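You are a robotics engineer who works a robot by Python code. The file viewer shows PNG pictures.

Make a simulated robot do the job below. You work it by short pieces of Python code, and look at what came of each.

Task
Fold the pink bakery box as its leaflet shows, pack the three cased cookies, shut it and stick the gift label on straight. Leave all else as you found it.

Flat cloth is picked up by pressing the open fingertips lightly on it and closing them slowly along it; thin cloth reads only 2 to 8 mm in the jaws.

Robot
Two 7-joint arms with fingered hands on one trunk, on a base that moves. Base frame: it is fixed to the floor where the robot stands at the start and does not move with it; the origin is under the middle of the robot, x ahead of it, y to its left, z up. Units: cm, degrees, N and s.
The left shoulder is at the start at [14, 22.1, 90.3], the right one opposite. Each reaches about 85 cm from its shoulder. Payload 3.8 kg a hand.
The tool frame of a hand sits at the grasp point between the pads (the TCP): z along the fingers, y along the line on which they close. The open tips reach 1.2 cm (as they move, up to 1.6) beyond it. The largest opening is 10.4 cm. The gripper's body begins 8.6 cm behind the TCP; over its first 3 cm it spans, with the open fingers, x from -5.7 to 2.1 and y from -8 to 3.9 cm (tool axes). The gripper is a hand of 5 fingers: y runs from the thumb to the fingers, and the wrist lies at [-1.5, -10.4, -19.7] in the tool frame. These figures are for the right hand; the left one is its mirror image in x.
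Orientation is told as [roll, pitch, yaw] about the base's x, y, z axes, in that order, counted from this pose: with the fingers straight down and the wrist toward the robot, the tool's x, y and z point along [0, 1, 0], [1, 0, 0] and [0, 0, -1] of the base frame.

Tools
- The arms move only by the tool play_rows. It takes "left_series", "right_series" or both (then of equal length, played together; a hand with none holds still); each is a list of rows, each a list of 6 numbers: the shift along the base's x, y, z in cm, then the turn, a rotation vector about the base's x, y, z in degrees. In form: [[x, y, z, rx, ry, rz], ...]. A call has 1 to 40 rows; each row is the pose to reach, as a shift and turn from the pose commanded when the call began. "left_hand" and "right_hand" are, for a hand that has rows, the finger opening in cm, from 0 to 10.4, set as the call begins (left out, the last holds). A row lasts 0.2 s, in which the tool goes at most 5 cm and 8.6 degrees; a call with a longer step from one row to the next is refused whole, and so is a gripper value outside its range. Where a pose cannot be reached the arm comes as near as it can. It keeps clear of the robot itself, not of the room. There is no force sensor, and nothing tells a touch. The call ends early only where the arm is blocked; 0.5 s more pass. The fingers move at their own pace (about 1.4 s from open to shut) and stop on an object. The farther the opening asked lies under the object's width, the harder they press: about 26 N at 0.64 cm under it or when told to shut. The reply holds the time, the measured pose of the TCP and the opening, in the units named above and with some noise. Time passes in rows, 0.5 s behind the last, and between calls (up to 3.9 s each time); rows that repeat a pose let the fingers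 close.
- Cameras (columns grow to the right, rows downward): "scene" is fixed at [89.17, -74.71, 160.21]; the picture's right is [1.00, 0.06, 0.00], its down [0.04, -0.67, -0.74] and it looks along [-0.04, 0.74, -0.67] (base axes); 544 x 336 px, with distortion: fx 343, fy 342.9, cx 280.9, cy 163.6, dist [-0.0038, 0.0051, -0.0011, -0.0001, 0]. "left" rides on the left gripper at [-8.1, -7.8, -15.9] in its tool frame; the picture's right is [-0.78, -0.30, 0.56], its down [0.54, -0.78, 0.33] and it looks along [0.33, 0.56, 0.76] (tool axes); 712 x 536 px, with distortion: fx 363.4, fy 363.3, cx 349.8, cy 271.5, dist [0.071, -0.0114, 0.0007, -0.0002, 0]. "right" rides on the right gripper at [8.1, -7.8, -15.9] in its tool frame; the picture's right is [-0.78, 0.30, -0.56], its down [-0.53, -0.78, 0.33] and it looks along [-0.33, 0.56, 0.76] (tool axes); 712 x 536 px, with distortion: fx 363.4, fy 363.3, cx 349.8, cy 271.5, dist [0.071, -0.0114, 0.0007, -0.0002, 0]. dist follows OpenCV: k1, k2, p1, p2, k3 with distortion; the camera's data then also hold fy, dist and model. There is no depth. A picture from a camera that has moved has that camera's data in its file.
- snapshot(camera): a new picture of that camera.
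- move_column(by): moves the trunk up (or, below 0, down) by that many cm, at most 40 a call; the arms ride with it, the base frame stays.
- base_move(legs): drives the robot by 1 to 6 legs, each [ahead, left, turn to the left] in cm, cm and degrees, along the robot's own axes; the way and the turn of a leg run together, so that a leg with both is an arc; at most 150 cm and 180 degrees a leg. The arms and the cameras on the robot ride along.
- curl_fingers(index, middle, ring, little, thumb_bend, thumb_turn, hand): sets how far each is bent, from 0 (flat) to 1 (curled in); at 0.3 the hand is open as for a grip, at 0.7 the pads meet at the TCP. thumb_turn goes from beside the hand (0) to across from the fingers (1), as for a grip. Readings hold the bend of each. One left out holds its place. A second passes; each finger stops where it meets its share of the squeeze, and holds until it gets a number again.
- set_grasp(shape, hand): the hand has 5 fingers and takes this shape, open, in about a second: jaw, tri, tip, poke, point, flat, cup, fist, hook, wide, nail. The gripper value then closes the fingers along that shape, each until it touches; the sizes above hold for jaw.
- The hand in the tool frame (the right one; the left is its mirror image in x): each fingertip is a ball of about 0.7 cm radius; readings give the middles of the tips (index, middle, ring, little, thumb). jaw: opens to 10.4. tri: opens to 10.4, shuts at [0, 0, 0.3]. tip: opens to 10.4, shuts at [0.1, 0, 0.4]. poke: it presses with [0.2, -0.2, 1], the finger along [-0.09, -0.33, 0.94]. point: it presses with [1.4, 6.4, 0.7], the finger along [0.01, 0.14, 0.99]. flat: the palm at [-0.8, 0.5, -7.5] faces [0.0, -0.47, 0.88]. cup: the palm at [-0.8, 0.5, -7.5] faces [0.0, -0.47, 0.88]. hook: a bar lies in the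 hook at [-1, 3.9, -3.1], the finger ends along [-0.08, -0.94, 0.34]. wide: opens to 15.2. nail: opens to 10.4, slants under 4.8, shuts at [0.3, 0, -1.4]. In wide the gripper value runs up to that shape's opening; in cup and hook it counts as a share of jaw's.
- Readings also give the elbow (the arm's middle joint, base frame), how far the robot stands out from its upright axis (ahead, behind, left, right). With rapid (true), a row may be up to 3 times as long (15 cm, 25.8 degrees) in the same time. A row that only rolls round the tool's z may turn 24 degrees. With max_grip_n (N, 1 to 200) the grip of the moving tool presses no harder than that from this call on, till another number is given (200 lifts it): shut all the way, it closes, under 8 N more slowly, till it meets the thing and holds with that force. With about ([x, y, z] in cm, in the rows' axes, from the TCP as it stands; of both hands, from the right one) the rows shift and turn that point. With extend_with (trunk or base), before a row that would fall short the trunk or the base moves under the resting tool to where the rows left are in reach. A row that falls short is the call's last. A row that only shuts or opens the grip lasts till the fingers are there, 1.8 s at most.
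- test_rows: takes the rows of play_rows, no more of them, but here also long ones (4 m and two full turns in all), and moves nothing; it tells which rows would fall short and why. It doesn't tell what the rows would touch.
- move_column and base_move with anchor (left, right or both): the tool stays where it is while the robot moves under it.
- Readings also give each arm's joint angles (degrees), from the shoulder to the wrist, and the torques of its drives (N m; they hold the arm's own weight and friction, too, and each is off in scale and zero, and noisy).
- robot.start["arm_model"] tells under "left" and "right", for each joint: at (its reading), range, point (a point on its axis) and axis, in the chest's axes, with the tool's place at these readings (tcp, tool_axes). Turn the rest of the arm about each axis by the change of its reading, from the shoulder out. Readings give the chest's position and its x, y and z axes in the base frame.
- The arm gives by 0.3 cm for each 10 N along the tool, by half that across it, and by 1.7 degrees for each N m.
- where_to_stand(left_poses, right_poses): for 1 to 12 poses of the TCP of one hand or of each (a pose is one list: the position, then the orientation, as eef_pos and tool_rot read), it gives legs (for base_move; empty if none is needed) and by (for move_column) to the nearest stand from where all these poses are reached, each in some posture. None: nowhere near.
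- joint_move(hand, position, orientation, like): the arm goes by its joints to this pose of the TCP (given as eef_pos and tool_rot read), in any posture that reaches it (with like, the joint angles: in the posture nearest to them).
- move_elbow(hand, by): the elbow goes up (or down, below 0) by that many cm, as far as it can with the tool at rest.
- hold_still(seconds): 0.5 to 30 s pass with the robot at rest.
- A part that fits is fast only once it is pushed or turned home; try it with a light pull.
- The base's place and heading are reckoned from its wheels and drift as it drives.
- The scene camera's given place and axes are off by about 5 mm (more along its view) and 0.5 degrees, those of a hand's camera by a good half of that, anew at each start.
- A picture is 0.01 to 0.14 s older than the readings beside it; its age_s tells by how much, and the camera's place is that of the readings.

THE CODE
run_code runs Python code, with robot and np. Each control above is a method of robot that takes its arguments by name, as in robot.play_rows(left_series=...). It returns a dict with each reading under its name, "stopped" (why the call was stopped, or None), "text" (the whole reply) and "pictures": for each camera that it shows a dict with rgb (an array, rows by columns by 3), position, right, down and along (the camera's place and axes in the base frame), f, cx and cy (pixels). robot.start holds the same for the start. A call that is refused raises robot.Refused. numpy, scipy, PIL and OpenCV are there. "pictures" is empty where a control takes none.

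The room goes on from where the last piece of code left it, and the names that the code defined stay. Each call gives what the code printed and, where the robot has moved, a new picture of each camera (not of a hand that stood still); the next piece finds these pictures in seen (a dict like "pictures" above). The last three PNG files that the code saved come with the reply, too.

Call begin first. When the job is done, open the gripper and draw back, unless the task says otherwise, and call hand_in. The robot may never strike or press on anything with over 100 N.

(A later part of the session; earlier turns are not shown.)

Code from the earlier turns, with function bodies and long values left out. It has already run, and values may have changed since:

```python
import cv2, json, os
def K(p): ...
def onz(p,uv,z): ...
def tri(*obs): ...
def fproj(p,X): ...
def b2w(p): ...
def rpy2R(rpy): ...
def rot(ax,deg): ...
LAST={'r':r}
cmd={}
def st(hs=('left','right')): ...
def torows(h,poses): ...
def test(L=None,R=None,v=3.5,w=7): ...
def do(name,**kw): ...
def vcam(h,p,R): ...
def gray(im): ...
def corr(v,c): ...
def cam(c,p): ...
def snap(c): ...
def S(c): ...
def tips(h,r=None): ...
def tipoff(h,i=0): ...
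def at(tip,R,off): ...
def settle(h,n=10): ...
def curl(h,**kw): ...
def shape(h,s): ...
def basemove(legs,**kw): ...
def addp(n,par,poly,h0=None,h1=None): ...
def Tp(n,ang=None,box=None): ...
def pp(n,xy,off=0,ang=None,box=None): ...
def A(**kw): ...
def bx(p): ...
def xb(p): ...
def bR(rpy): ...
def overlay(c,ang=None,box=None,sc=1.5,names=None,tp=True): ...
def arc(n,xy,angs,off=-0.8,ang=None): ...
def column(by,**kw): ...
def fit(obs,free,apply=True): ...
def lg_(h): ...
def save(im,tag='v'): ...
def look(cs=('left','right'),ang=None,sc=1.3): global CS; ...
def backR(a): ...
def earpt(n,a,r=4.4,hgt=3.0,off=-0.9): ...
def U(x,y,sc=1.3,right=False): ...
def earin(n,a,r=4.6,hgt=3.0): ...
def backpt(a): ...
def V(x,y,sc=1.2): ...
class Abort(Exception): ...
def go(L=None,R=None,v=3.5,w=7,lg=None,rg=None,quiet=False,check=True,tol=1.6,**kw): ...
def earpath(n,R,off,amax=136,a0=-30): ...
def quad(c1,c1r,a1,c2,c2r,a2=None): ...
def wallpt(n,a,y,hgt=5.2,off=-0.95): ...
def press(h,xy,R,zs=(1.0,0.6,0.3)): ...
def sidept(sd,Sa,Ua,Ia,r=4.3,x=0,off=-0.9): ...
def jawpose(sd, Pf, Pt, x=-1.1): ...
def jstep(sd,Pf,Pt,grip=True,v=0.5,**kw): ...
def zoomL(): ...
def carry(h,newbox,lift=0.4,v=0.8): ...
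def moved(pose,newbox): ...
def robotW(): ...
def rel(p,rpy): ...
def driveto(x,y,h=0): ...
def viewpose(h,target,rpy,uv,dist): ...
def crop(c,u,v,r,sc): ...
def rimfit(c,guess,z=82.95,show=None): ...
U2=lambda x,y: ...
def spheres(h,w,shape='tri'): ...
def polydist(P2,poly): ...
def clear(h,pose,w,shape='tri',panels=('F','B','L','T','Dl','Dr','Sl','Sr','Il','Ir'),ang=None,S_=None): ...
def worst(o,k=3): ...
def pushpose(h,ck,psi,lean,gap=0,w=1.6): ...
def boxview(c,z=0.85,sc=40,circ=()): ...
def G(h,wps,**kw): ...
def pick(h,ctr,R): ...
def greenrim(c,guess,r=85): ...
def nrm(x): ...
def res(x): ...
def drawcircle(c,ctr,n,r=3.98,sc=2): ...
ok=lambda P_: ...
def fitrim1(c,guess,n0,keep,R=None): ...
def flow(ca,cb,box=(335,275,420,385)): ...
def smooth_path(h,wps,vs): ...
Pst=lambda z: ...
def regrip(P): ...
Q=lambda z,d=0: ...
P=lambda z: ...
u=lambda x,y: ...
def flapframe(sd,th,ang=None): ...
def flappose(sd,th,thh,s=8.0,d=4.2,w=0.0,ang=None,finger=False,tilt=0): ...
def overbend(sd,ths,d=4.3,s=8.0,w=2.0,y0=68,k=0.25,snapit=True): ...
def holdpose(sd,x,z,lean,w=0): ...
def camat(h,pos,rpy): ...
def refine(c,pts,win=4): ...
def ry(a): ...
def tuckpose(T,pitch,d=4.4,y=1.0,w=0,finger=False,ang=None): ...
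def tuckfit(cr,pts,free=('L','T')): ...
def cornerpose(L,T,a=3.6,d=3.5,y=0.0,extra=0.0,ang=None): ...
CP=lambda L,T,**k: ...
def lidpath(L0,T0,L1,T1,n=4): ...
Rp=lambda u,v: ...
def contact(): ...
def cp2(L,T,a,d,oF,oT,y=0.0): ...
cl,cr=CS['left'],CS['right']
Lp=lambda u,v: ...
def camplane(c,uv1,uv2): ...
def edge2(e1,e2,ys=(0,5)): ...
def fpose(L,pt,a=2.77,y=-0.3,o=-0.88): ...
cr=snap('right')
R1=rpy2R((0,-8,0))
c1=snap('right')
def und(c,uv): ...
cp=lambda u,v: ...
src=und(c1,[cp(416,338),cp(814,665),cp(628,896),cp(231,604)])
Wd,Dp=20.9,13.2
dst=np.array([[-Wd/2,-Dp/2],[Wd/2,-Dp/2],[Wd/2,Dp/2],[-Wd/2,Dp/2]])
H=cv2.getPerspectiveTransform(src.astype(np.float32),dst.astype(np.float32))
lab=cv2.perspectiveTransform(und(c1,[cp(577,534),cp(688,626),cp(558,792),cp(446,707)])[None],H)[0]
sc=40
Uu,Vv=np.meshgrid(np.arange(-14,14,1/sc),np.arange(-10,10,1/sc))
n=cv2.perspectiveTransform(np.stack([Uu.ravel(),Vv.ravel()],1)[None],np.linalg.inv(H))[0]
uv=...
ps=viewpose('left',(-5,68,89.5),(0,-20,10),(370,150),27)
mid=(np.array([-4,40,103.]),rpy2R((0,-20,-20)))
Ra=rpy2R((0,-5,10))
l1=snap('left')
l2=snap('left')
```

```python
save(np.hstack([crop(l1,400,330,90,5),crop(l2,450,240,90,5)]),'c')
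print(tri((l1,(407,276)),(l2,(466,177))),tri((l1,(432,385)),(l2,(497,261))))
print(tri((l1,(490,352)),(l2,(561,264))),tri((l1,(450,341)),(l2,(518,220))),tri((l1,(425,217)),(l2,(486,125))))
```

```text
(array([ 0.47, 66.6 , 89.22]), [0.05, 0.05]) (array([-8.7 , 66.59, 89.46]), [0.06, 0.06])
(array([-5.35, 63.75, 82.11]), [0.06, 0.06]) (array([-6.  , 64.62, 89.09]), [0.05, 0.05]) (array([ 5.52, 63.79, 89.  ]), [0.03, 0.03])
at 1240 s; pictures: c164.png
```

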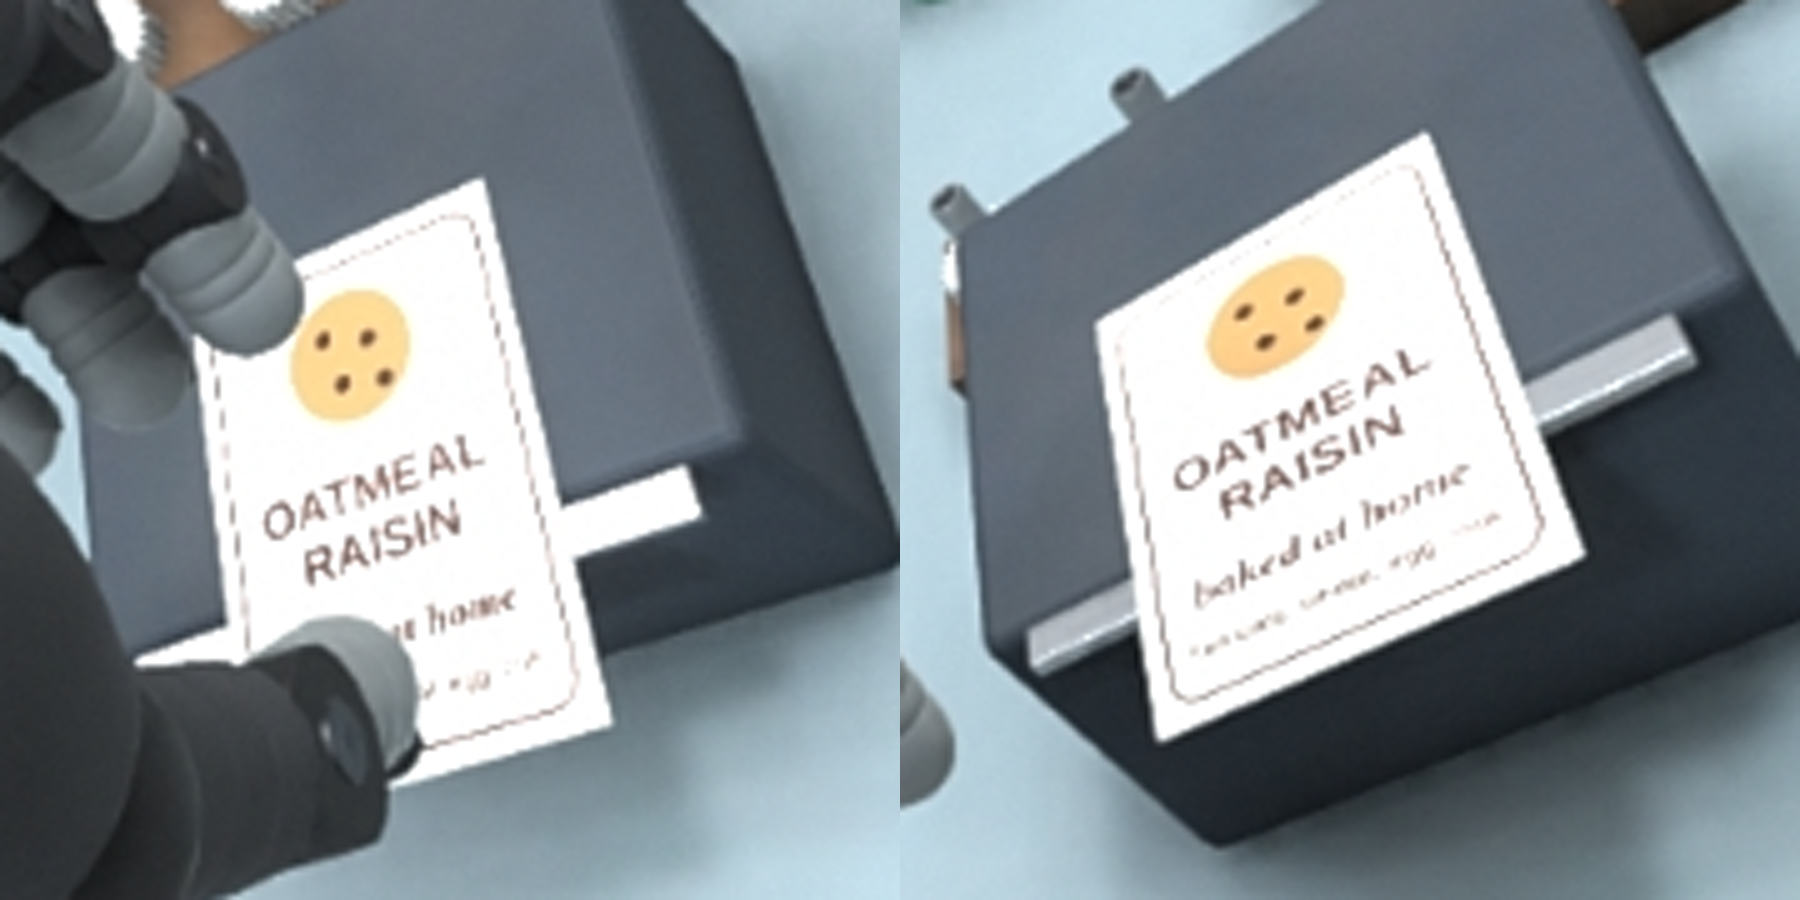

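```python
S_=spheres('left',0.2,'tri');print(np.round(S_[[0,2,4,6,8,10]],1));print(np.round(S_[46:],1))
for p,z in [((400,213),89.25),((411,297),89.4),((466,177),89.25),((497,261),89.4)]: print(onz(l2,p,z).round(2))
r=LAST['r'];print([k for k in r.keys()]);print(robotW(),r['chest_pos'] if 'chest_pos' in r else None)
```

```text
[[-0.9  0.8  0.4  0.7]
 [-0.9  1.9 -0.7  0.8]
 [-0.9  2.4 -1.3  0.8]
 [-0.9  3.2 -2.8  0.9]
 [-0.9  3.6 -3.6  0.9]
 [-1.   3.4 -6.5  1. ]]
[[  4.4   2.8  -7.1   1. ]
 [  4.5   3.   -8.2   1. ]
 [ -0.   -0.8   0.3   0.8]
 [ -0.   -1.3  -0.5   0.9]
 [ -0.   -1.8  -1.2   1. ]
 [ -0.   -2.3  -2.    1. ]
 [ -0.   -2.3  -2.    1. ]
 [ -0.   -2.6  -3.1   1.1]
 [ -0.   -2.9  -4.2   1.3]
 [ -0.   -3.2  -5.3   1.4]
 [ -0.   -3.2  -5.3   1.4]
 [ -0.   -3.1  -6.7   1.7]
 [ -0.   -3.1  -8.1   1.9]
 [ -0.   -3.   -9.5   2.2]
 [ -0.6   2.4  -9.    1.6]
 [ -0.5   0.5 -10.2   1.7]
 [ -0.3  -1.3 -11.3   1.9]
 [ -0.2  -3.2 -12.5   2. ]
 [  1.7   2.4  -9.    1.6]
 [  1.7   0.5 -10.2   1.7]
 [  1.7  -1.3 -11.3   1.9]
 [  1.7  -3.2 -12.5   2. ]
 [  4.1   2.4  -9.    1.6]
 [  3.9   0.5 -10.2   1.7]
 [  3.8  -1.3 -11.3   1.9]
 [  3.6  -3.2 -12.5   2. ]
 [  1.5  -4.  -14.    3.3]
 [  1.5  -6.1 -15.9   3.6]
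 [  1.5  -8.3 -17.8   3.9]
 [  1.5 -10.4 -19.7   4.2]
 [ -8.1  -7.8 -15.9   2.5]
 [ -8.1  -8.4 -16.6   2.5]
 [ -8.1  -8.9 -17.3   2.5]
 [ -8.1  -9.5 -18.    2.5]]
[ 0.66 72.57 89.25]
[-8.56 72.64 89.4 ]
[ 0.38 66.55 89.25]
[-8.7  66.54 89.4 ]
['stopped', 'text', 't', 'left_eef_pos', 'left_tool_rot', 'left_width', 'left_shape', 'left_bend', 'left_fingertips', 'left_joint angles', 'left_joint torques', 'left_elbow', 'right_eef_pos', 'right_tool_rot', 'right_width', 'right_shape', 'right_bend', 'right_fingertips', 'right_joint angles', 'right_joint torques', 'right_elbow', "left joints allow a turn about the tool's z of", 'trunk travel left (down, up)', 'robot x, y, heading', 'stands out', 'chest position', 'chest axes', 'pictures']
(array([-54.21,   8.61]), 0.3999999999999986) None
at 1240 s; pictures: none, as the robot has not moved
```

```python
o,h=robotW()
RA=rpy2R((0,-90,0));print(RA.round(2))
RB=RA@rot('z',180);print(RB.round(2))
def tst(hh,wps):
    t=robot.test_rows(**{hh+'_series':torows(hh,wps)})['text'].split('\n')[0];return t[:260]
for xr,yr in [(-54.2,8.6),(-56,40),(-62,45),(-68,48)]:
    d=np.array([o[0]-xr,o[1]-yr,0])
    pk=np.array([-7.7,69.6,89.3])+d
    print(xr,yr,'A',tst('left',[(pk+[-8,0,6],rpy2R((0,-45,0))),(pk+[-6,0,0],RA),(pk,RA)]))
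    for sg in (1,-1):
        print('   B',sg,tst('left',[(pk+[-8,0,8],rpy2R((0,-60,0))),(pk+[-8,0,8],rpy2R((0,-80,0))@rot('z',sg*90)),(pk+[-6,0,0],RB),(pk,RB)]))
print(b2w(LAST['r']['chest position']),LAST['r']['trunk travel left (down, up)'],LAST['r']['stands out'])
```

```text
[[ 0.  0.  1.]
 [ 1.  0.  0.]
 [ 0.  1. -0.]]
[[ 0. -0.  1.]
 [-1. -0.  0.]
 [ 0. -1. -0.]]
-54.2 8.6 A left hand would fall short: row 2, 3 (row 2: joint 2, 5 at its end (1 is at the shoulder); short by 2.7 cm and 20.0 degrees; another posture of the arm reaches the last pose; with extend_with the robot looks for a place from which the rows are in reach)
   B 1 every row is in reach
   B -1 left hand would fall short: row 2 (row 2: joint 2, 5 at its end (1 is at the shoulder); short by 0.2 cm and 54.0 degrees; another posture of the arm reaches the last pose; with extend_with the robot looks for a place from which the rows are in reach)
-56 40 A left hand would fall short: row 1, 2 (row 1: joint 4 at its end (1 is at the shoulder); short by 6.0 cm and 6.0 degrees; another posture of the arm reaches the last pose; with extend_with the robot looks for a place from which the rows are in reach)
   B 1 left hand would fall short: row 3, 4 (row 3: joint 4 at its end (1 is at the shoulder); short by 5.2 cm and 184.0 degrees; another posture of the arm reaches the last pose; with extend_with the robot looks for a place from which the rows are in reach)
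   B -1 left hand would fall short: row 2, 3, 4 (row 2: joint 4 at its end (1 is at the shoulder); short by 0.3 cm and 81.0 degrees; another posture of the arm reaches the last pose; with extend_with the robot looks for a place from which the rows are in reach)
-62 45 A every row is in reach
   B 1 every row is in reach
   B -1 every row is in reach
-68 48 A every row is in reach
   B 1 left hand would fall short: row 3, 4 (row 3: the arm would meet the robot's body; short by 0.1 cm and 4.0 degrees; another posture of the arm reaches the last pose; with extend_with the robot looks for a place from which the rows are in reach)
   B -1 left hand would fall short: row 3, 4 (row 3: the arm would meet the robot's body; short by 0.5 cm and 6.0 degrees; another posture of the arm reaches the last pose; with extend_with the robot looks for a place from which the rows are in reach)
[-53.84   8.53 117.15] [-24.3, 21.4] [52.5, 38.4, 70.5, 55.2]
at 1240 s; pictures: scene
```

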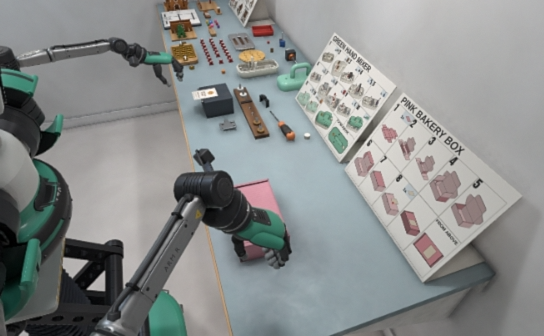

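```python
print(b2w([0,0,0]))
G('left',[(np.array([-14,68,101.]),rpy2R((0,-15,10))),(np.array([-8,38,102.]),rpy2R((0,-25,0)))])
driveto(-63,44)
st()
```

```text
[-69.91  54.25   0.  ]
left p [ -8.23  38.18 101.88] rpy [ -0.1 -25.2   0.2] w 2.96 | dev [-0.23  0.18 -0.12] [-0.1 -0.2  0.2] q [101  99 -96 143  35 -49  64]
t 1243.1 stopped None
[10.12, -7.31, 21.6] [-63.17  43.74   0.  ] [52.6, 39.1, 58.1, 55.3]
(array([-63.17,  43.74]), 0.10000000000000142)
left p [-17.04  73.35 101.9 ] rpy [ -0.  -25.3  -0.1] w 2.96 | dev [0. 0. 0.] [0. 0. 0.] q [101  99 -96 143  35 -49  64]
right p [-17.07  21.23 104.03] rpy [-0.  10.  -0.3] w 3.17 | dev [0. 0. 0.] [0. 0. 0.] q [ 125   68 -105  121   83  -78   54]
t 1246.6 stopped None
at 1247 s; pictures: scene, right, left
```

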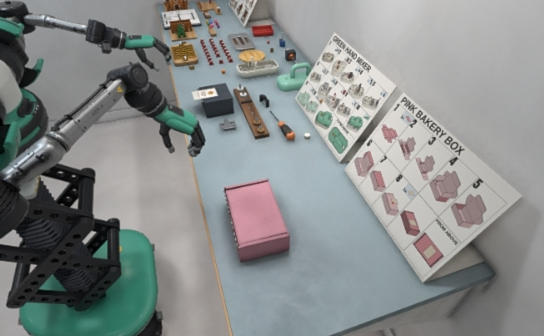

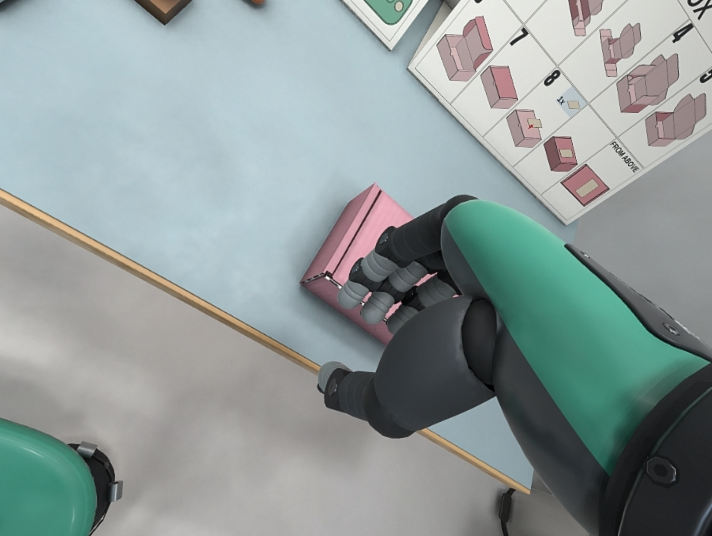

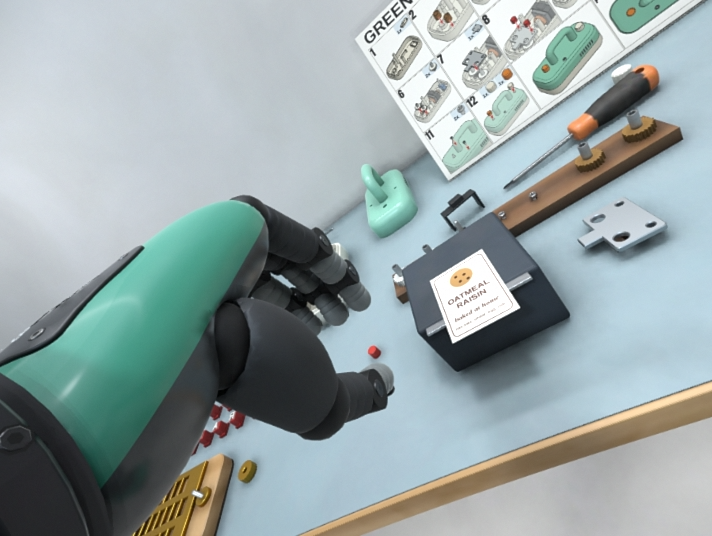

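```python
l3=snap('left')
shape('left','tri')
for p,z in [((430,281),89.25),((452,343),89.4),((482,249),89.25),((520,307),89.4)]: print(onz(l3,p,z).round(2))
for rpy in [(0,-20,60),(0,-30,70),(0,-35,90),(10,-35,75),(0,-45,80),(0,-45,100)]:
    ps=viewpose('right',(-6,69.6,89.3),rpy,(250,260),24)
    c=vcam('right',*ps)
    print(rpy,ps[0].round(1),np.round(c['position'],1),tst('right',[(np.array([-14,45,104.]),rpy2R((0,-10,40))),ps]))
```

```text
left [0.31, 0.3, 0.95, 0.96, 0.3, 0.97] [[-0.83, 5.65, 0.46], [0.87, 5.87, 0.42], [2.56, -0.76, -5.48], [3.58, -0.84, -6.18], [0.0, -5.87, 0.25]]
[ 0.21 72.59 89.25]
[-8.86 72.64 89.4 ]
[ 0.16 66.54 89.25]
[-8.9  66.55 89.4 ]
(0, -20, 60) [-3.6 62.1 92.7] [-17.   55.1 104.9] every row is in reach
(0, -30, 70) [-2.5 62.2 91.7] [-15.2  51.1 101.6] every row is in reach
(0, -35, 90) [-0.2 63.6 91.2] [-8.3 48.1 99.7] right hand would fall short: row 2 (row 2: the arm is stretched; short by 2.4 cm and 5.0 degrees; the last pose is in reach with the trunk moved by -20.0 cm; with extend_with the robot looks for a place from which the rows are in reach)
(10, -35, 75) [-1.1 62.7 90.3] [-10.3  48.4  99.8] right hand would fall short: row 2 (row 2: the arm is stretched; short by 0.5 cm and 1.0 degrees; the last pose is in reach with the trunk moved by -10.0 cm; with extend_with the robot looks for a place from which the rows are in reach)
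(0, -45, 80) [-1.4 62.5 90.1] [-12.3  47.4  95.8] every row is in reach
(0, -45, 100) [ 0.8 64.5 90.1] [-4.3 46.6 95.8] right hand would fall short: row 2 (row 2: the arm is stretched; short by 5.5 cm and 14.0 degrees; the last pose is in reach with the trunk moved by -15.0 cm; with extend_with the robot looks for a place from which the rows are in reach)
at 1250 s; pictures: scene, left
```

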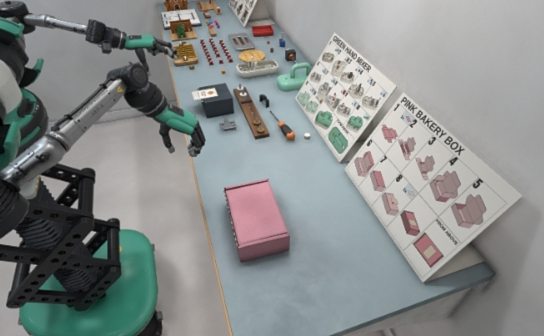

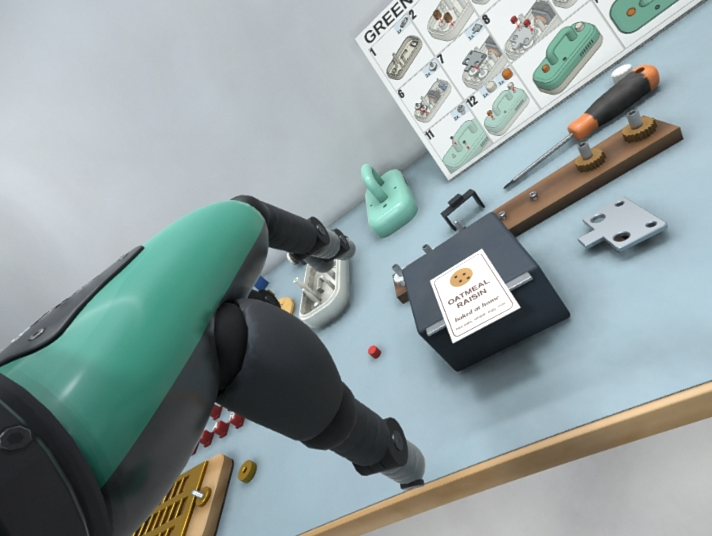

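```python
RA=rpy2R((0,-88,0))
wl=[(np.array([-18,71,97.]),rpy2R((0,-55,0))),(np.array([-16,69.6,91.]),RA),(np.array([-13,69.6,89.4]),RA)]
G('left',wl,g=3)
G('right',[(np.array([-14,42,104.]),rpy2R((0,-10,40))),(np.array([-4,55,96.]),rpy2R((0,-42,78))),(np.array([-3,57,93.]),rpy2R((0,-45,80)))],g=1.5)
def dots(c,hs=('left',),pts=(),sc=1):
    im=cv2.resize(c['rgb'],None,fx=sc,fy=sc,interpolation=cv2.INTER_CUBIC).copy()
    for h in hs:
        for t in tips(h):
            u=fproj(c,t[None])[0];cv2.circle(im,(int((u[0]+.5)*sc),int((u[1]+.5)*sc)),3,(255,255,0),-1)
    for t in pts:
        u=fproj(c,np.array(t,float)[None])[0];cv2.circle(im,(int((u[0]+.5)*sc),int((u[1]+.5)*sc)),3,(255,0,0),-1)
    return im
LC=np.array([[0.2,72.6,89.25],[-8.87,72.63,89.35],[-8.9,66.55,89.35],[0.17,66.54,89.25]])
cl,cr=snap('left'),snap('right')
save(np.hstack([dots(cl,pts=LC,sc=1.3),dots(cr,pts=LC,sc=1.3)]),'c')
print(tips('left').round(2))
```

```text
Traceback (most recent call last):
  File "code220", line 3, in <module>
    G('left',wl,g=3)
    ~^^^^^^^^^^^^^^^
  File "code127", line 4, in G
    return go(**{'L' if h=='left' else 'R':wps},**kw)
  File "code63", line 13, in go
    if 'every row is in reach' not in t: raise Abort(t)
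                                         ^^^^^^^^^^^^^^
Abort: left hand would fall short: row 1, 2, 3, 4, 5, 6, 7, 8, 9 (row 1: joint 4 at its end (1 is at the shoulder); short by 0.6 cm and 3.0 degrees; another posture of the arm reaches the last pose; with extend_with the robot looks for a place from which the rows are in reach)
left fingertips at the last pose, as now bent (base frame): [[48.1, 34.6, 95.0], [47.5, 36.3, 95.2], [41.2, 35.5, 88.8], [40.1, 36.3, 88.7], [47.2, 35.2, 83.4]]
at 1250 s; pictures: scene
```

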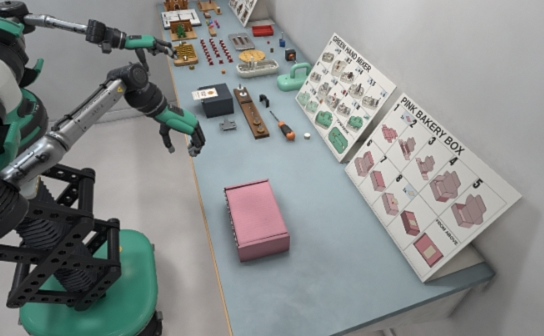

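```python
wl=[(np.array([-15,74,97.]),rpy2R((0,-20,0))),(np.array([-15,73,91.]),rpy2R((0,-28,0))),(np.array([-14,71,89.]),rpy2R((0,-55,0))),(np.array([-13,69.6,89.4]),RA)]
test(L=wl)
```

```text
every row is in reach
left fingertips at the last pose, as now bent (base frame): [[48.1, 34.6, 95.0], [47.5, 36.3, 95.2], [41.2, 35.5, 88.8], [40.1, 36.3, 88.7], [47.2, 35.2, 83.4]]
at 1250 s; pictures: scene
```

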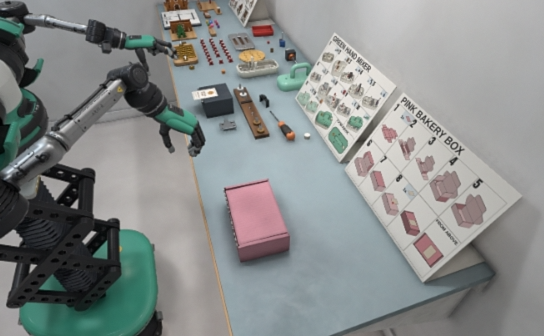

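```python
G('left',[cmd['left']],g=3,quiet=True)
G('left',wl,v=2.5,w=6)
G('right',[(np.array([-14,42,104.]),rpy2R((0,-10,40))),(np.array([-4,55,96.]),rpy2R((0,-42,78))),(np.array([-3,57,93.]),rpy2R((0,-45,80)))],g=1.5)
def dots(c,hs=('left',),pts=(),sc=1):
    im=cv2.resize(c['rgb'],None,fx=sc,fy=sc,interpolation=cv2.INTER_CUBIC).copy()
    for h in hs:
        for t in tips(h):
            u=fproj(c,t[None])[0];cv2.circle(im,(int((u[0]+.5)*sc),int((u[1]+.5)*sc)),3,(255,255,0),-1)
    for t in pts:
        u=fproj(c,np.array(t,float)[None])[0];cv2.circle(im,(int((u[0]+.5)*sc),int((u[1]+.5)*sc)),3,(255,0,0),-1)
    return im
LC=np.array([[0.2,72.6,89.25],[-8.87,72.63,89.35],[-8.9,66.55,89.35],[0.17,66.54,89.25]])
cl,cr=snap('left'),snap('right')
save(np.hstack([dots(cl,pts=LC,sc=1.3),dots(cr,pts=LC,sc=1.3)]),'c')
print(tips('left').round(2))
```

```text
left p [-13.2   69.58  89.41] rpy [  0.9 -88.2  -0.8] w 2.86 | dev [-0.2  -0.02  0.01] [ 0.  -0.2  0.1] q [  64   56 -118   98  -80 -101  142]
t 1256.0 stopped None
right p [-3.22 56.9  93.1 ] rpy [  0.  -45.1  80.1] w 1.45 | dev [-0.22 -0.1   0.1 ] [ 0.1 -0.   0.1] q [ 65  12 -59  56 131 -45 -83]
t 1259.9 stopped None
[[-12.72  68.87  91.6 ]
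 [-12.67  70.56  91.62]
 [-18.66  72.16  88.8 ]
 [-19.36  73.3   88.67]
 [-12.86  69.61  87.16]]
at 1260 s; pictures: scene, right, left, c165.png
```

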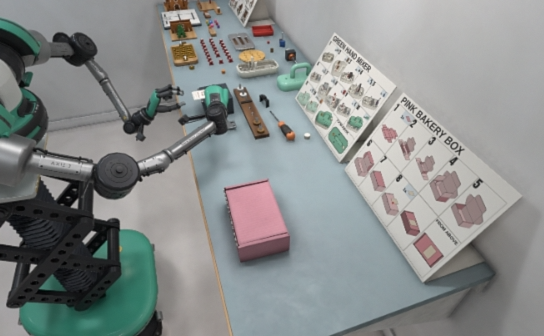

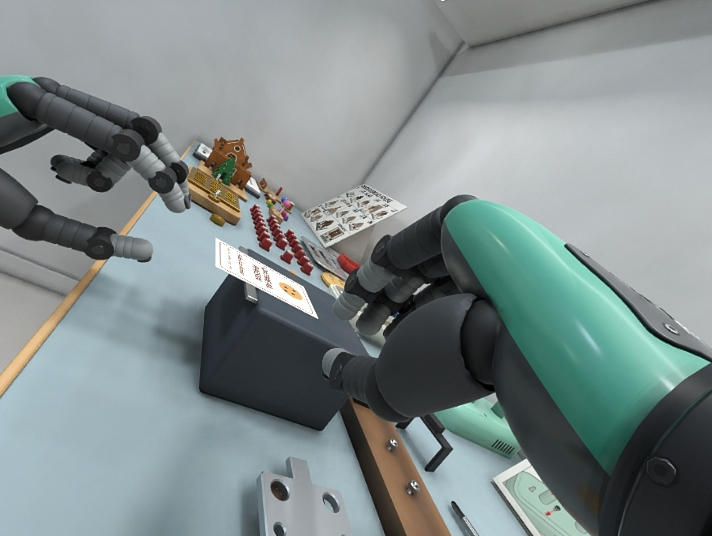

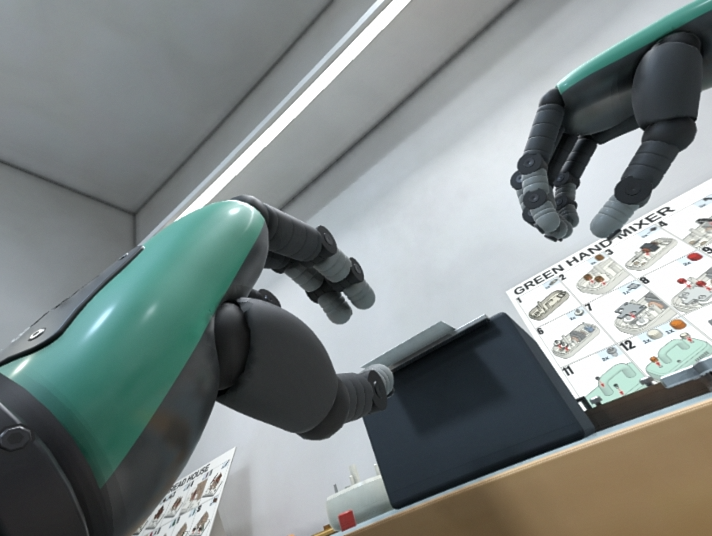

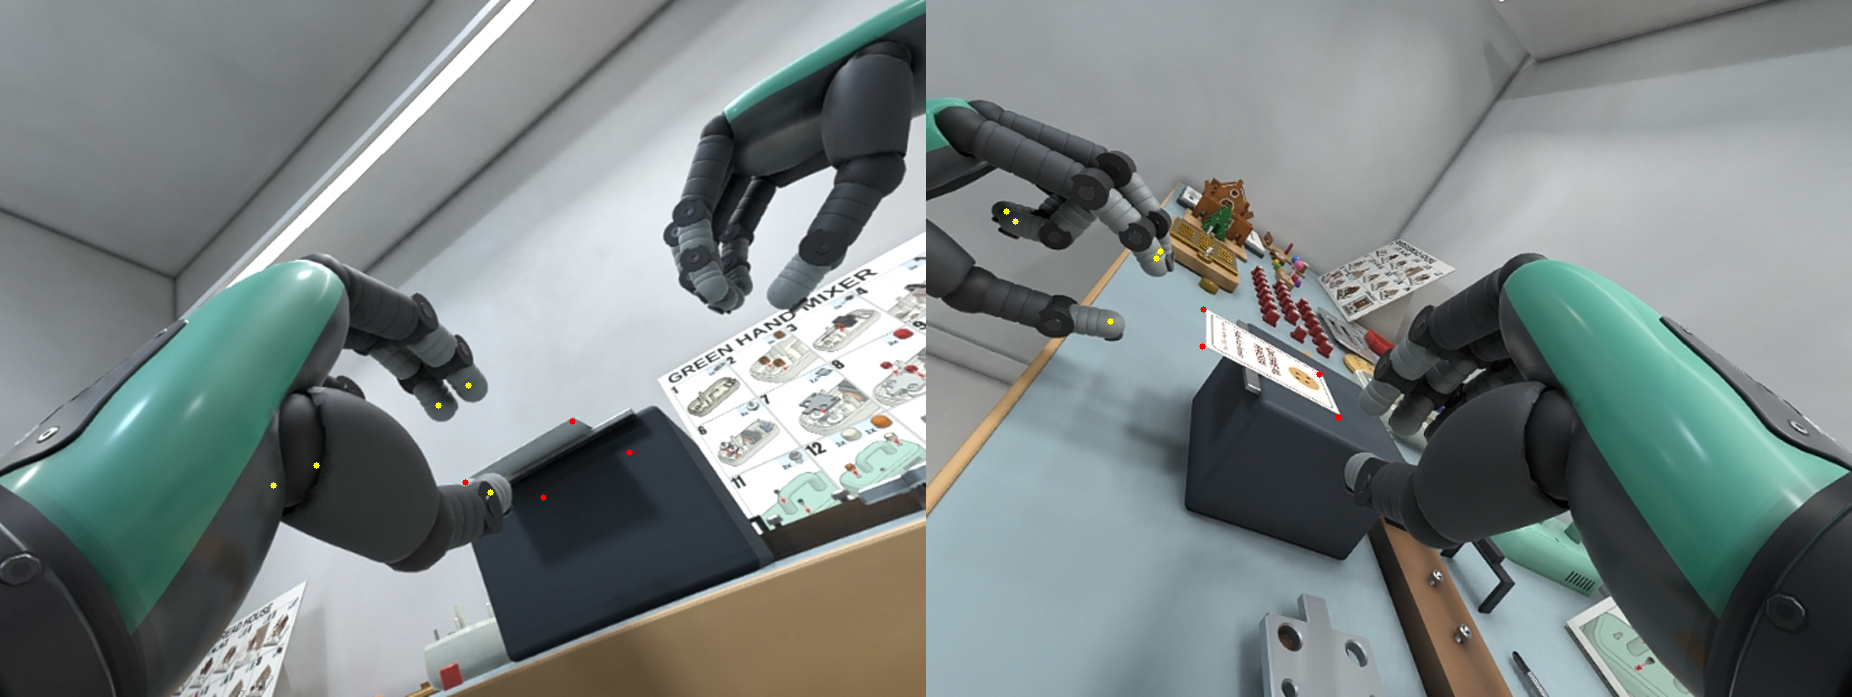

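```python
print(tri((cl,(441,321)),(cr,(215,265.5))),tri((cl,(362,368)),(cr,(216,238))))
print('bar',tri((cl,(486,315)),(cr,(250,302))))
tip_c=np.array([0,0,0.35])
G('left',[(np.array([-8.2,69.55,89.42]),RA)],v=1)
cl,cr=snap('left'),snap('right')
print(tips('left').round(2))
save(np.hstack([crop(cl,380,340,100,4),crop(cr,220,250,100,4)]),'c')
```

```text
(array([-8.78, 66.44, 89.49]), [0.01, 0.01]) (array([-8.7 , 72.37, 89.46]), [0.03, 0.03])
bar (array([-6.1 , 64.35, 89.24]), [0.15, 0.15])
left p [-8.23 69.63 89.4 ] rpy [  0.5 -88.1  -0.5] w 2.87 | dev [-0.03  0.08 -0.02] [ 0.  -0.1 -0. ] q [  64   52 -113   90  -77  -96  145]
t 1261.4 stopped None
[[ -7.81  68.87  91.63]
 [ -7.76  70.56  91.65]
 [-13.73  72.19  88.82]
 [-14.43  73.34  88.69]
 [ -7.94  69.62  87.19]]
at 1261 s; pictures: scene, left, c166.png
```

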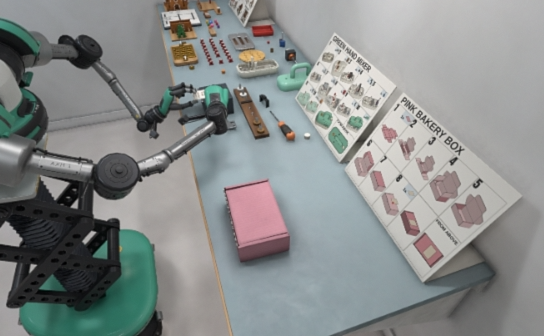

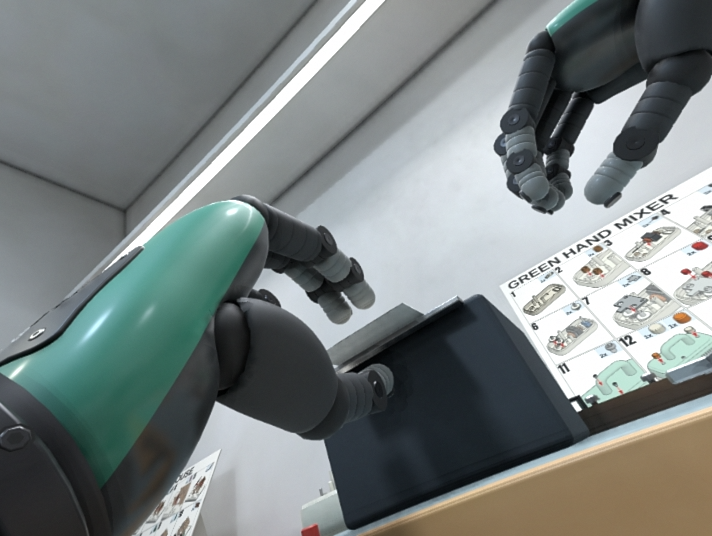

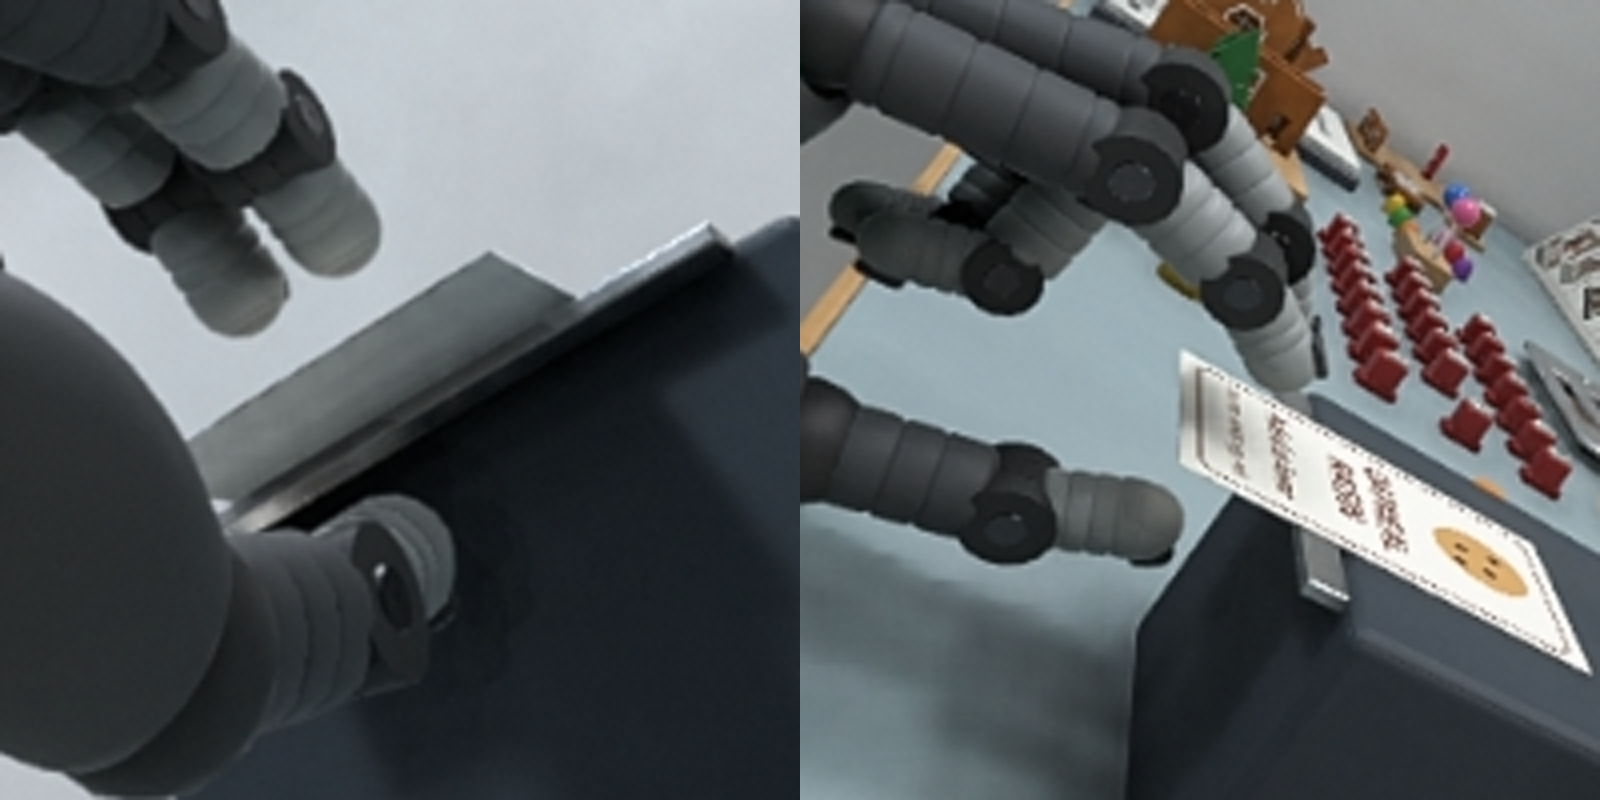

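```python
G('left',[(np.array([-8.05,69.4,89.5]),RA)],v=1,g=1.0)
cl,cr=snap('left'),snap('right')
print(tips('left').round(2))
im1=np.hstack([crop(cl,380,340,100,4),crop(cr,220,250,100,4)])
G('left',[cmd['left']],g=0,max_grip_n=7)
do('hold_still',seconds=0.6);st(('left',))
cl,cr=snap('left'),snap('right')
print(tips('left').round(2))
save(np.vstack([im1,np.hstack([crop(cl,380,340,100,4),crop(cr,220,250,100,4)])]),'c')
```

```text
left p [-8.17 69.51 89.39] rpy [  0.7 -88.   -0.6] w 1.28 | dev [-0.12  0.11 -0.11] [ 0.  -0.   0.1] q [  64   52 -113   90  -77  -95  145]
t 1262.1 stopped None
[[ -7.78  68.65  90.79]
 [ -7.7   70.46  90.69]
 [-13.68  72.06  88.82]
 [-14.37  73.21  88.69]
 [ -7.87  69.43  87.89]]
left p [-8.15 69.51 89.51] rpy [  0.7 -88.   -0.6] w 0.15 | dev [-0.1   0.11  0.01] [ 0.  -0.   0.1] q [  64   52 -113   90  -77  -95  145]
t 1263.3 stopped None
left p [-8.2  69.52 89.55] rpy [  1.1 -88.1  -1. ] w 0.01 | dev [-0.15  0.12  0.05] [ 0.  -0.1  0.1] q [  64   52 -113   90  -77  -95  145]
t 1263.9 stopped None
[[ -7.77  68.71  90.15]
 [ -7.79  70.47  90.09]
 [-14.49  72.01  89.04]
 [-15.03  73.14  89.03]
 [ -8.05  69.43  89.04]]
at 1264 s; pictures: scene, left, c167.png
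```

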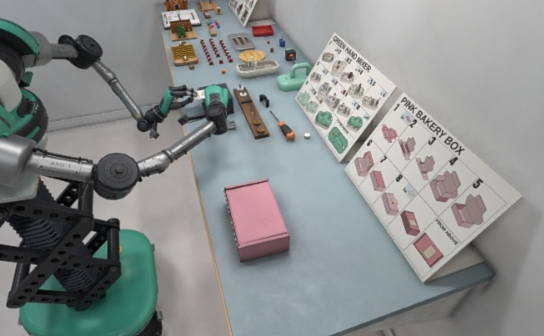

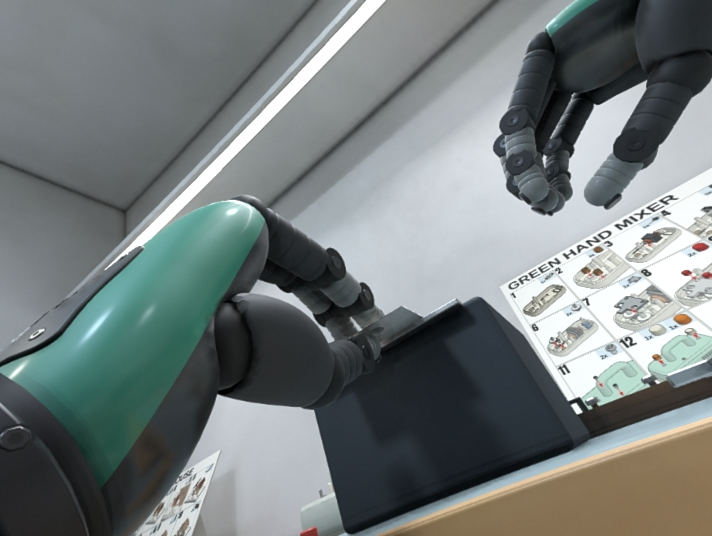

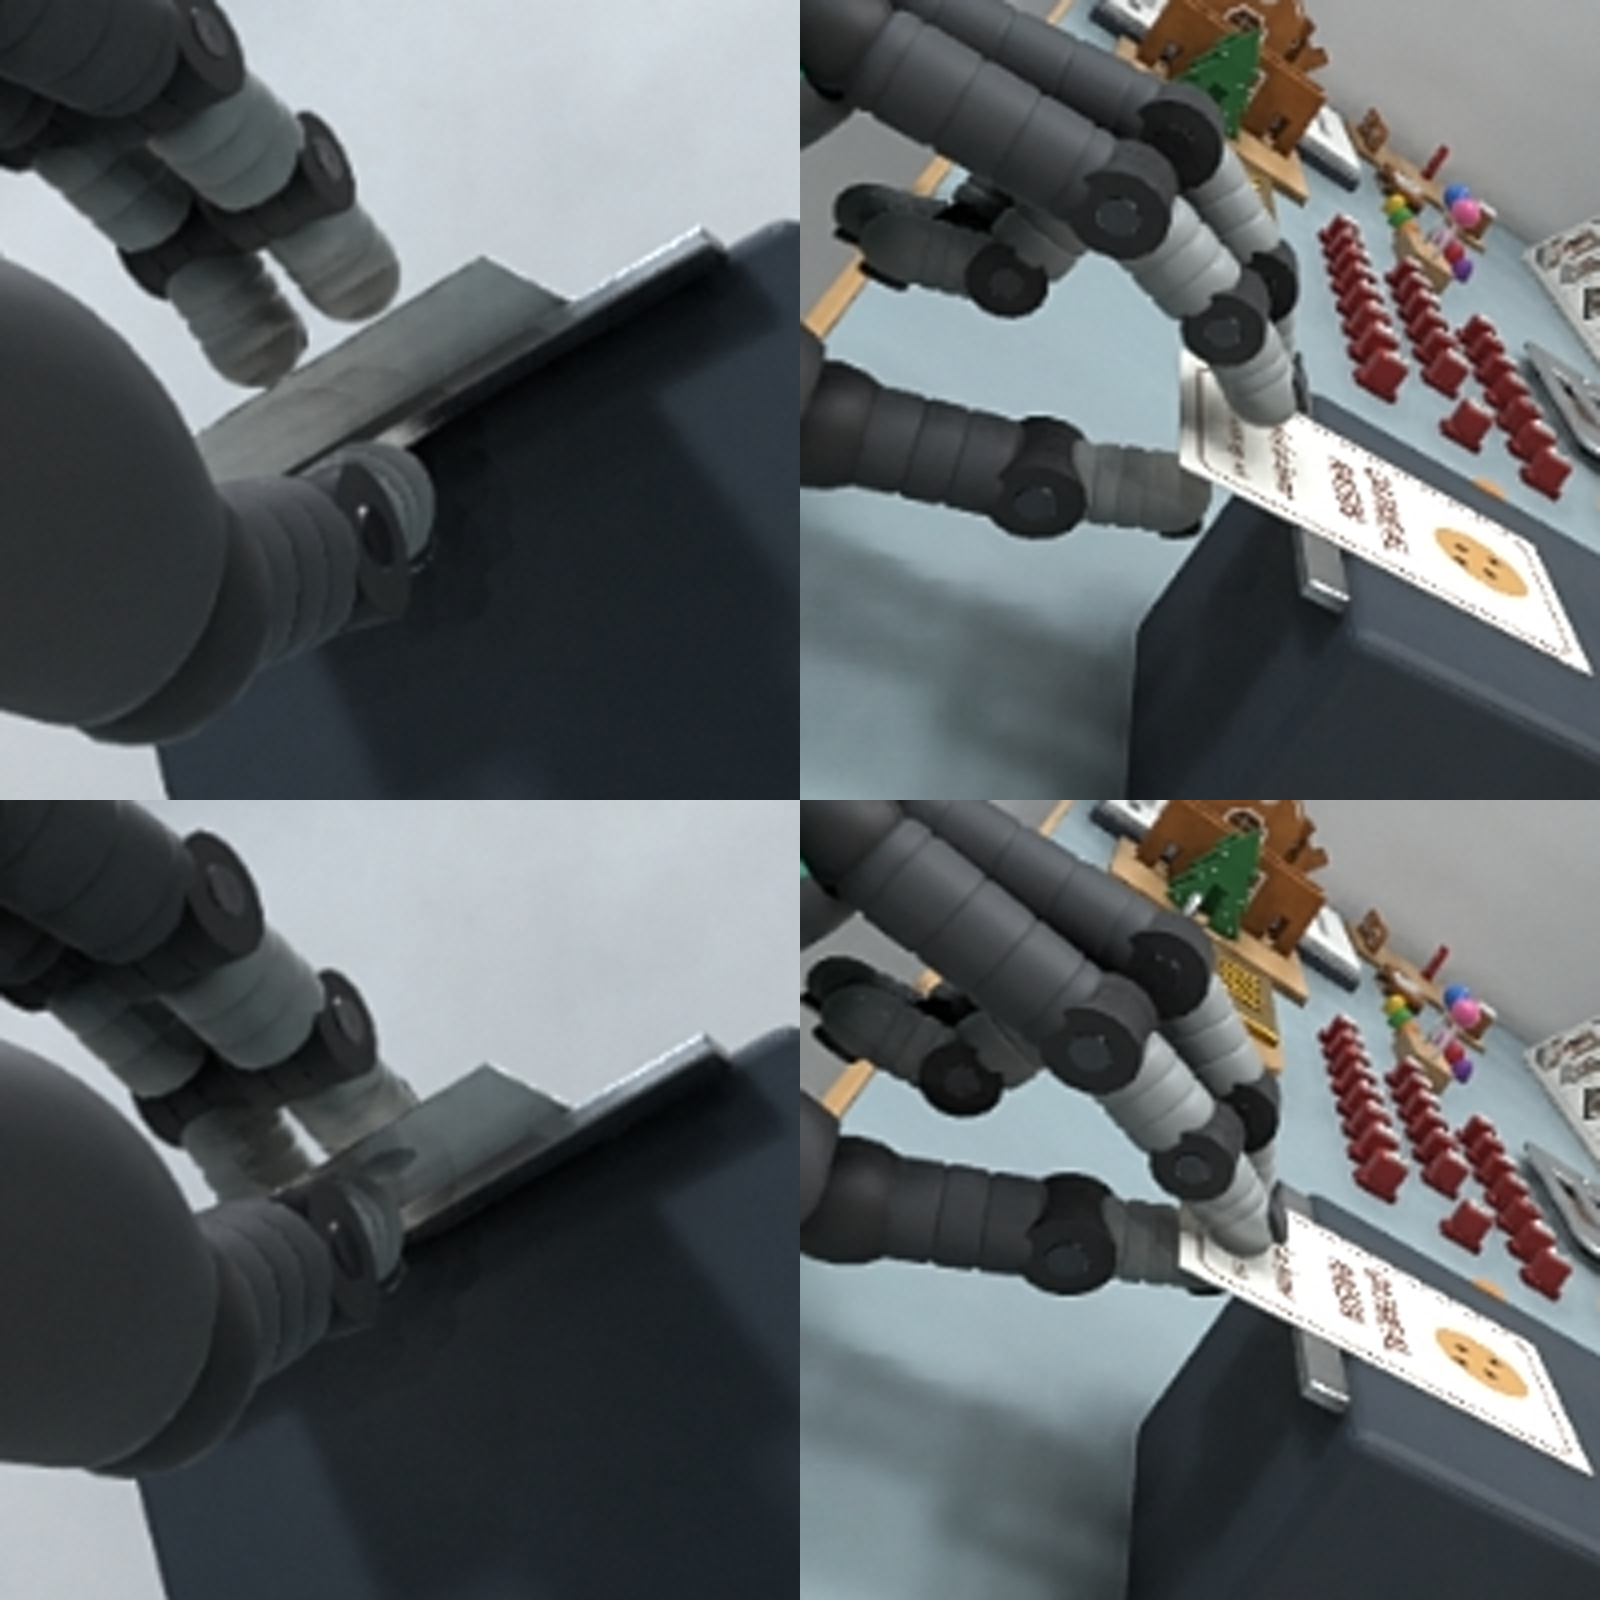

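```python
p_,R_=cmd['left']
G('left',[(p_+[-0.15,0,0.7],R_)],v=0.25)
cl,cr=snap('left'),snap('right')
print(tips('left').round(2))
save(np.hstack([crop(cl,380,340,100,4),crop(cr,240,260,100,4)]),'c')
```

```text
left p [-8.2  69.45 90.12] rpy [  1.2 -88.   -1.1] w 0.01 | dev [-0.    0.05 -0.08] [ 0.  -0.   0.1] q [  65   53 -113   92  -77  -95  144]
t 1264.9 stopped None
[[ -7.79  68.7   90.59]
 [ -7.75  70.32  90.6 ]
 [-14.72  71.89  89.98]
 [-15.16  73.12  89.81]
 [ -7.89  69.36  89.46]]
at 1265 s; pictures: scene, left, c168.png
```

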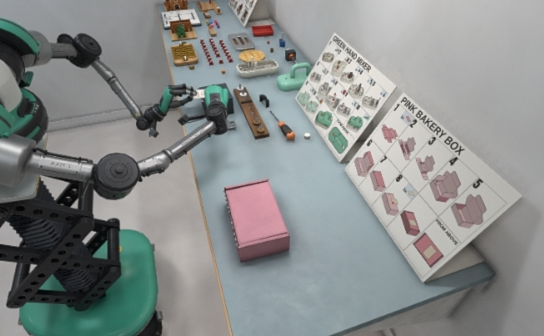

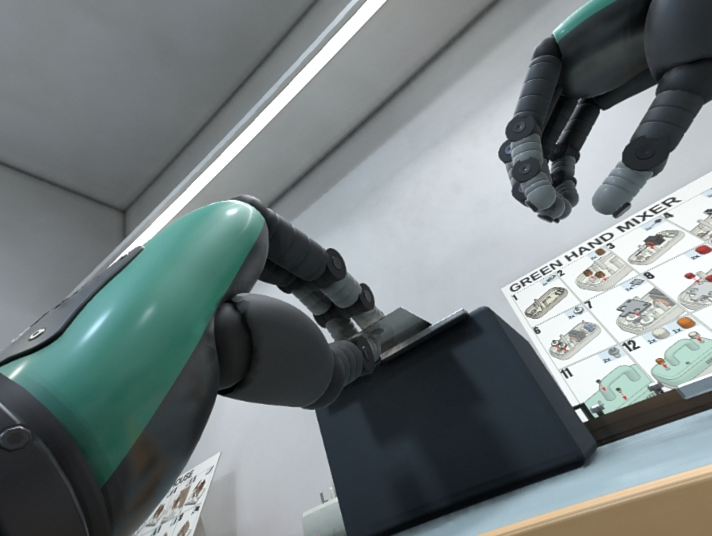

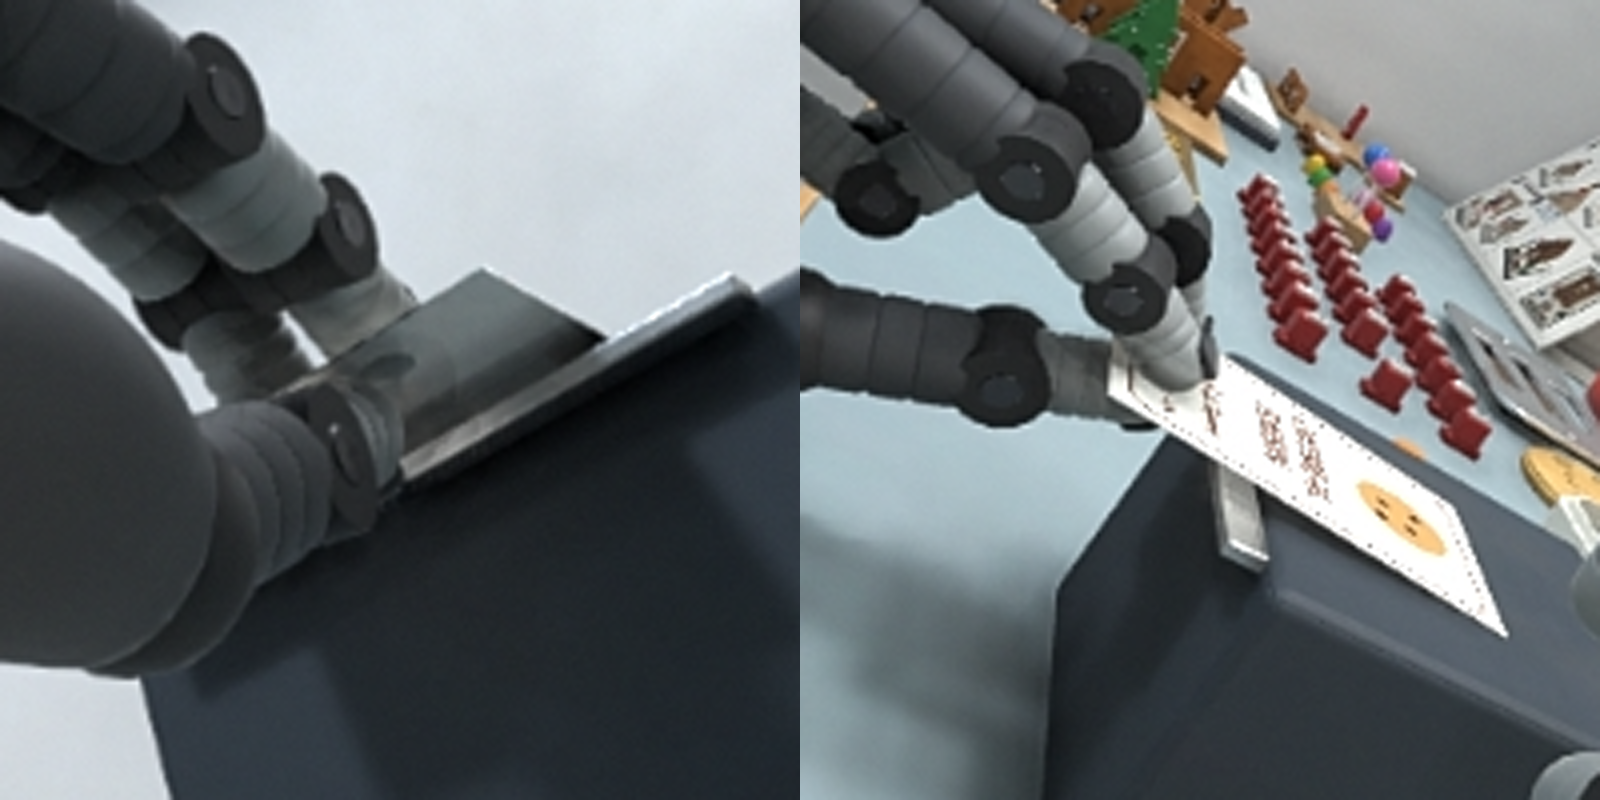

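```python
p_,R_=cmd['left']
G('left',[(p_+[-0.1,0,2.5],R_)],v=0.4)
cl,cr=snap('left'),snap('right')
print(tips('left').round(2))
save(np.hstack([crop(cl,390,340,100,4),crop(cr,260,250,100,4)]),'c')
```

```text
left p [-8.32 69.64 92.69] rpy [  1.1 -88.   -0.9] w 0.01 | dev [-0.02  0.24 -0.01] [ 0.  -0.   0.2] q [  68   56 -114   98  -76  -93  142]
t 1266.7 stopped None
[[ -7.91  68.89  93.16]
 [ -7.87  70.51  93.17]
 [-14.84  72.07  92.55]
 [-15.29  73.3   92.37]
 [ -8.    69.55  92.03]]
at 1267 s; pictures: scene, left, c169.png
```

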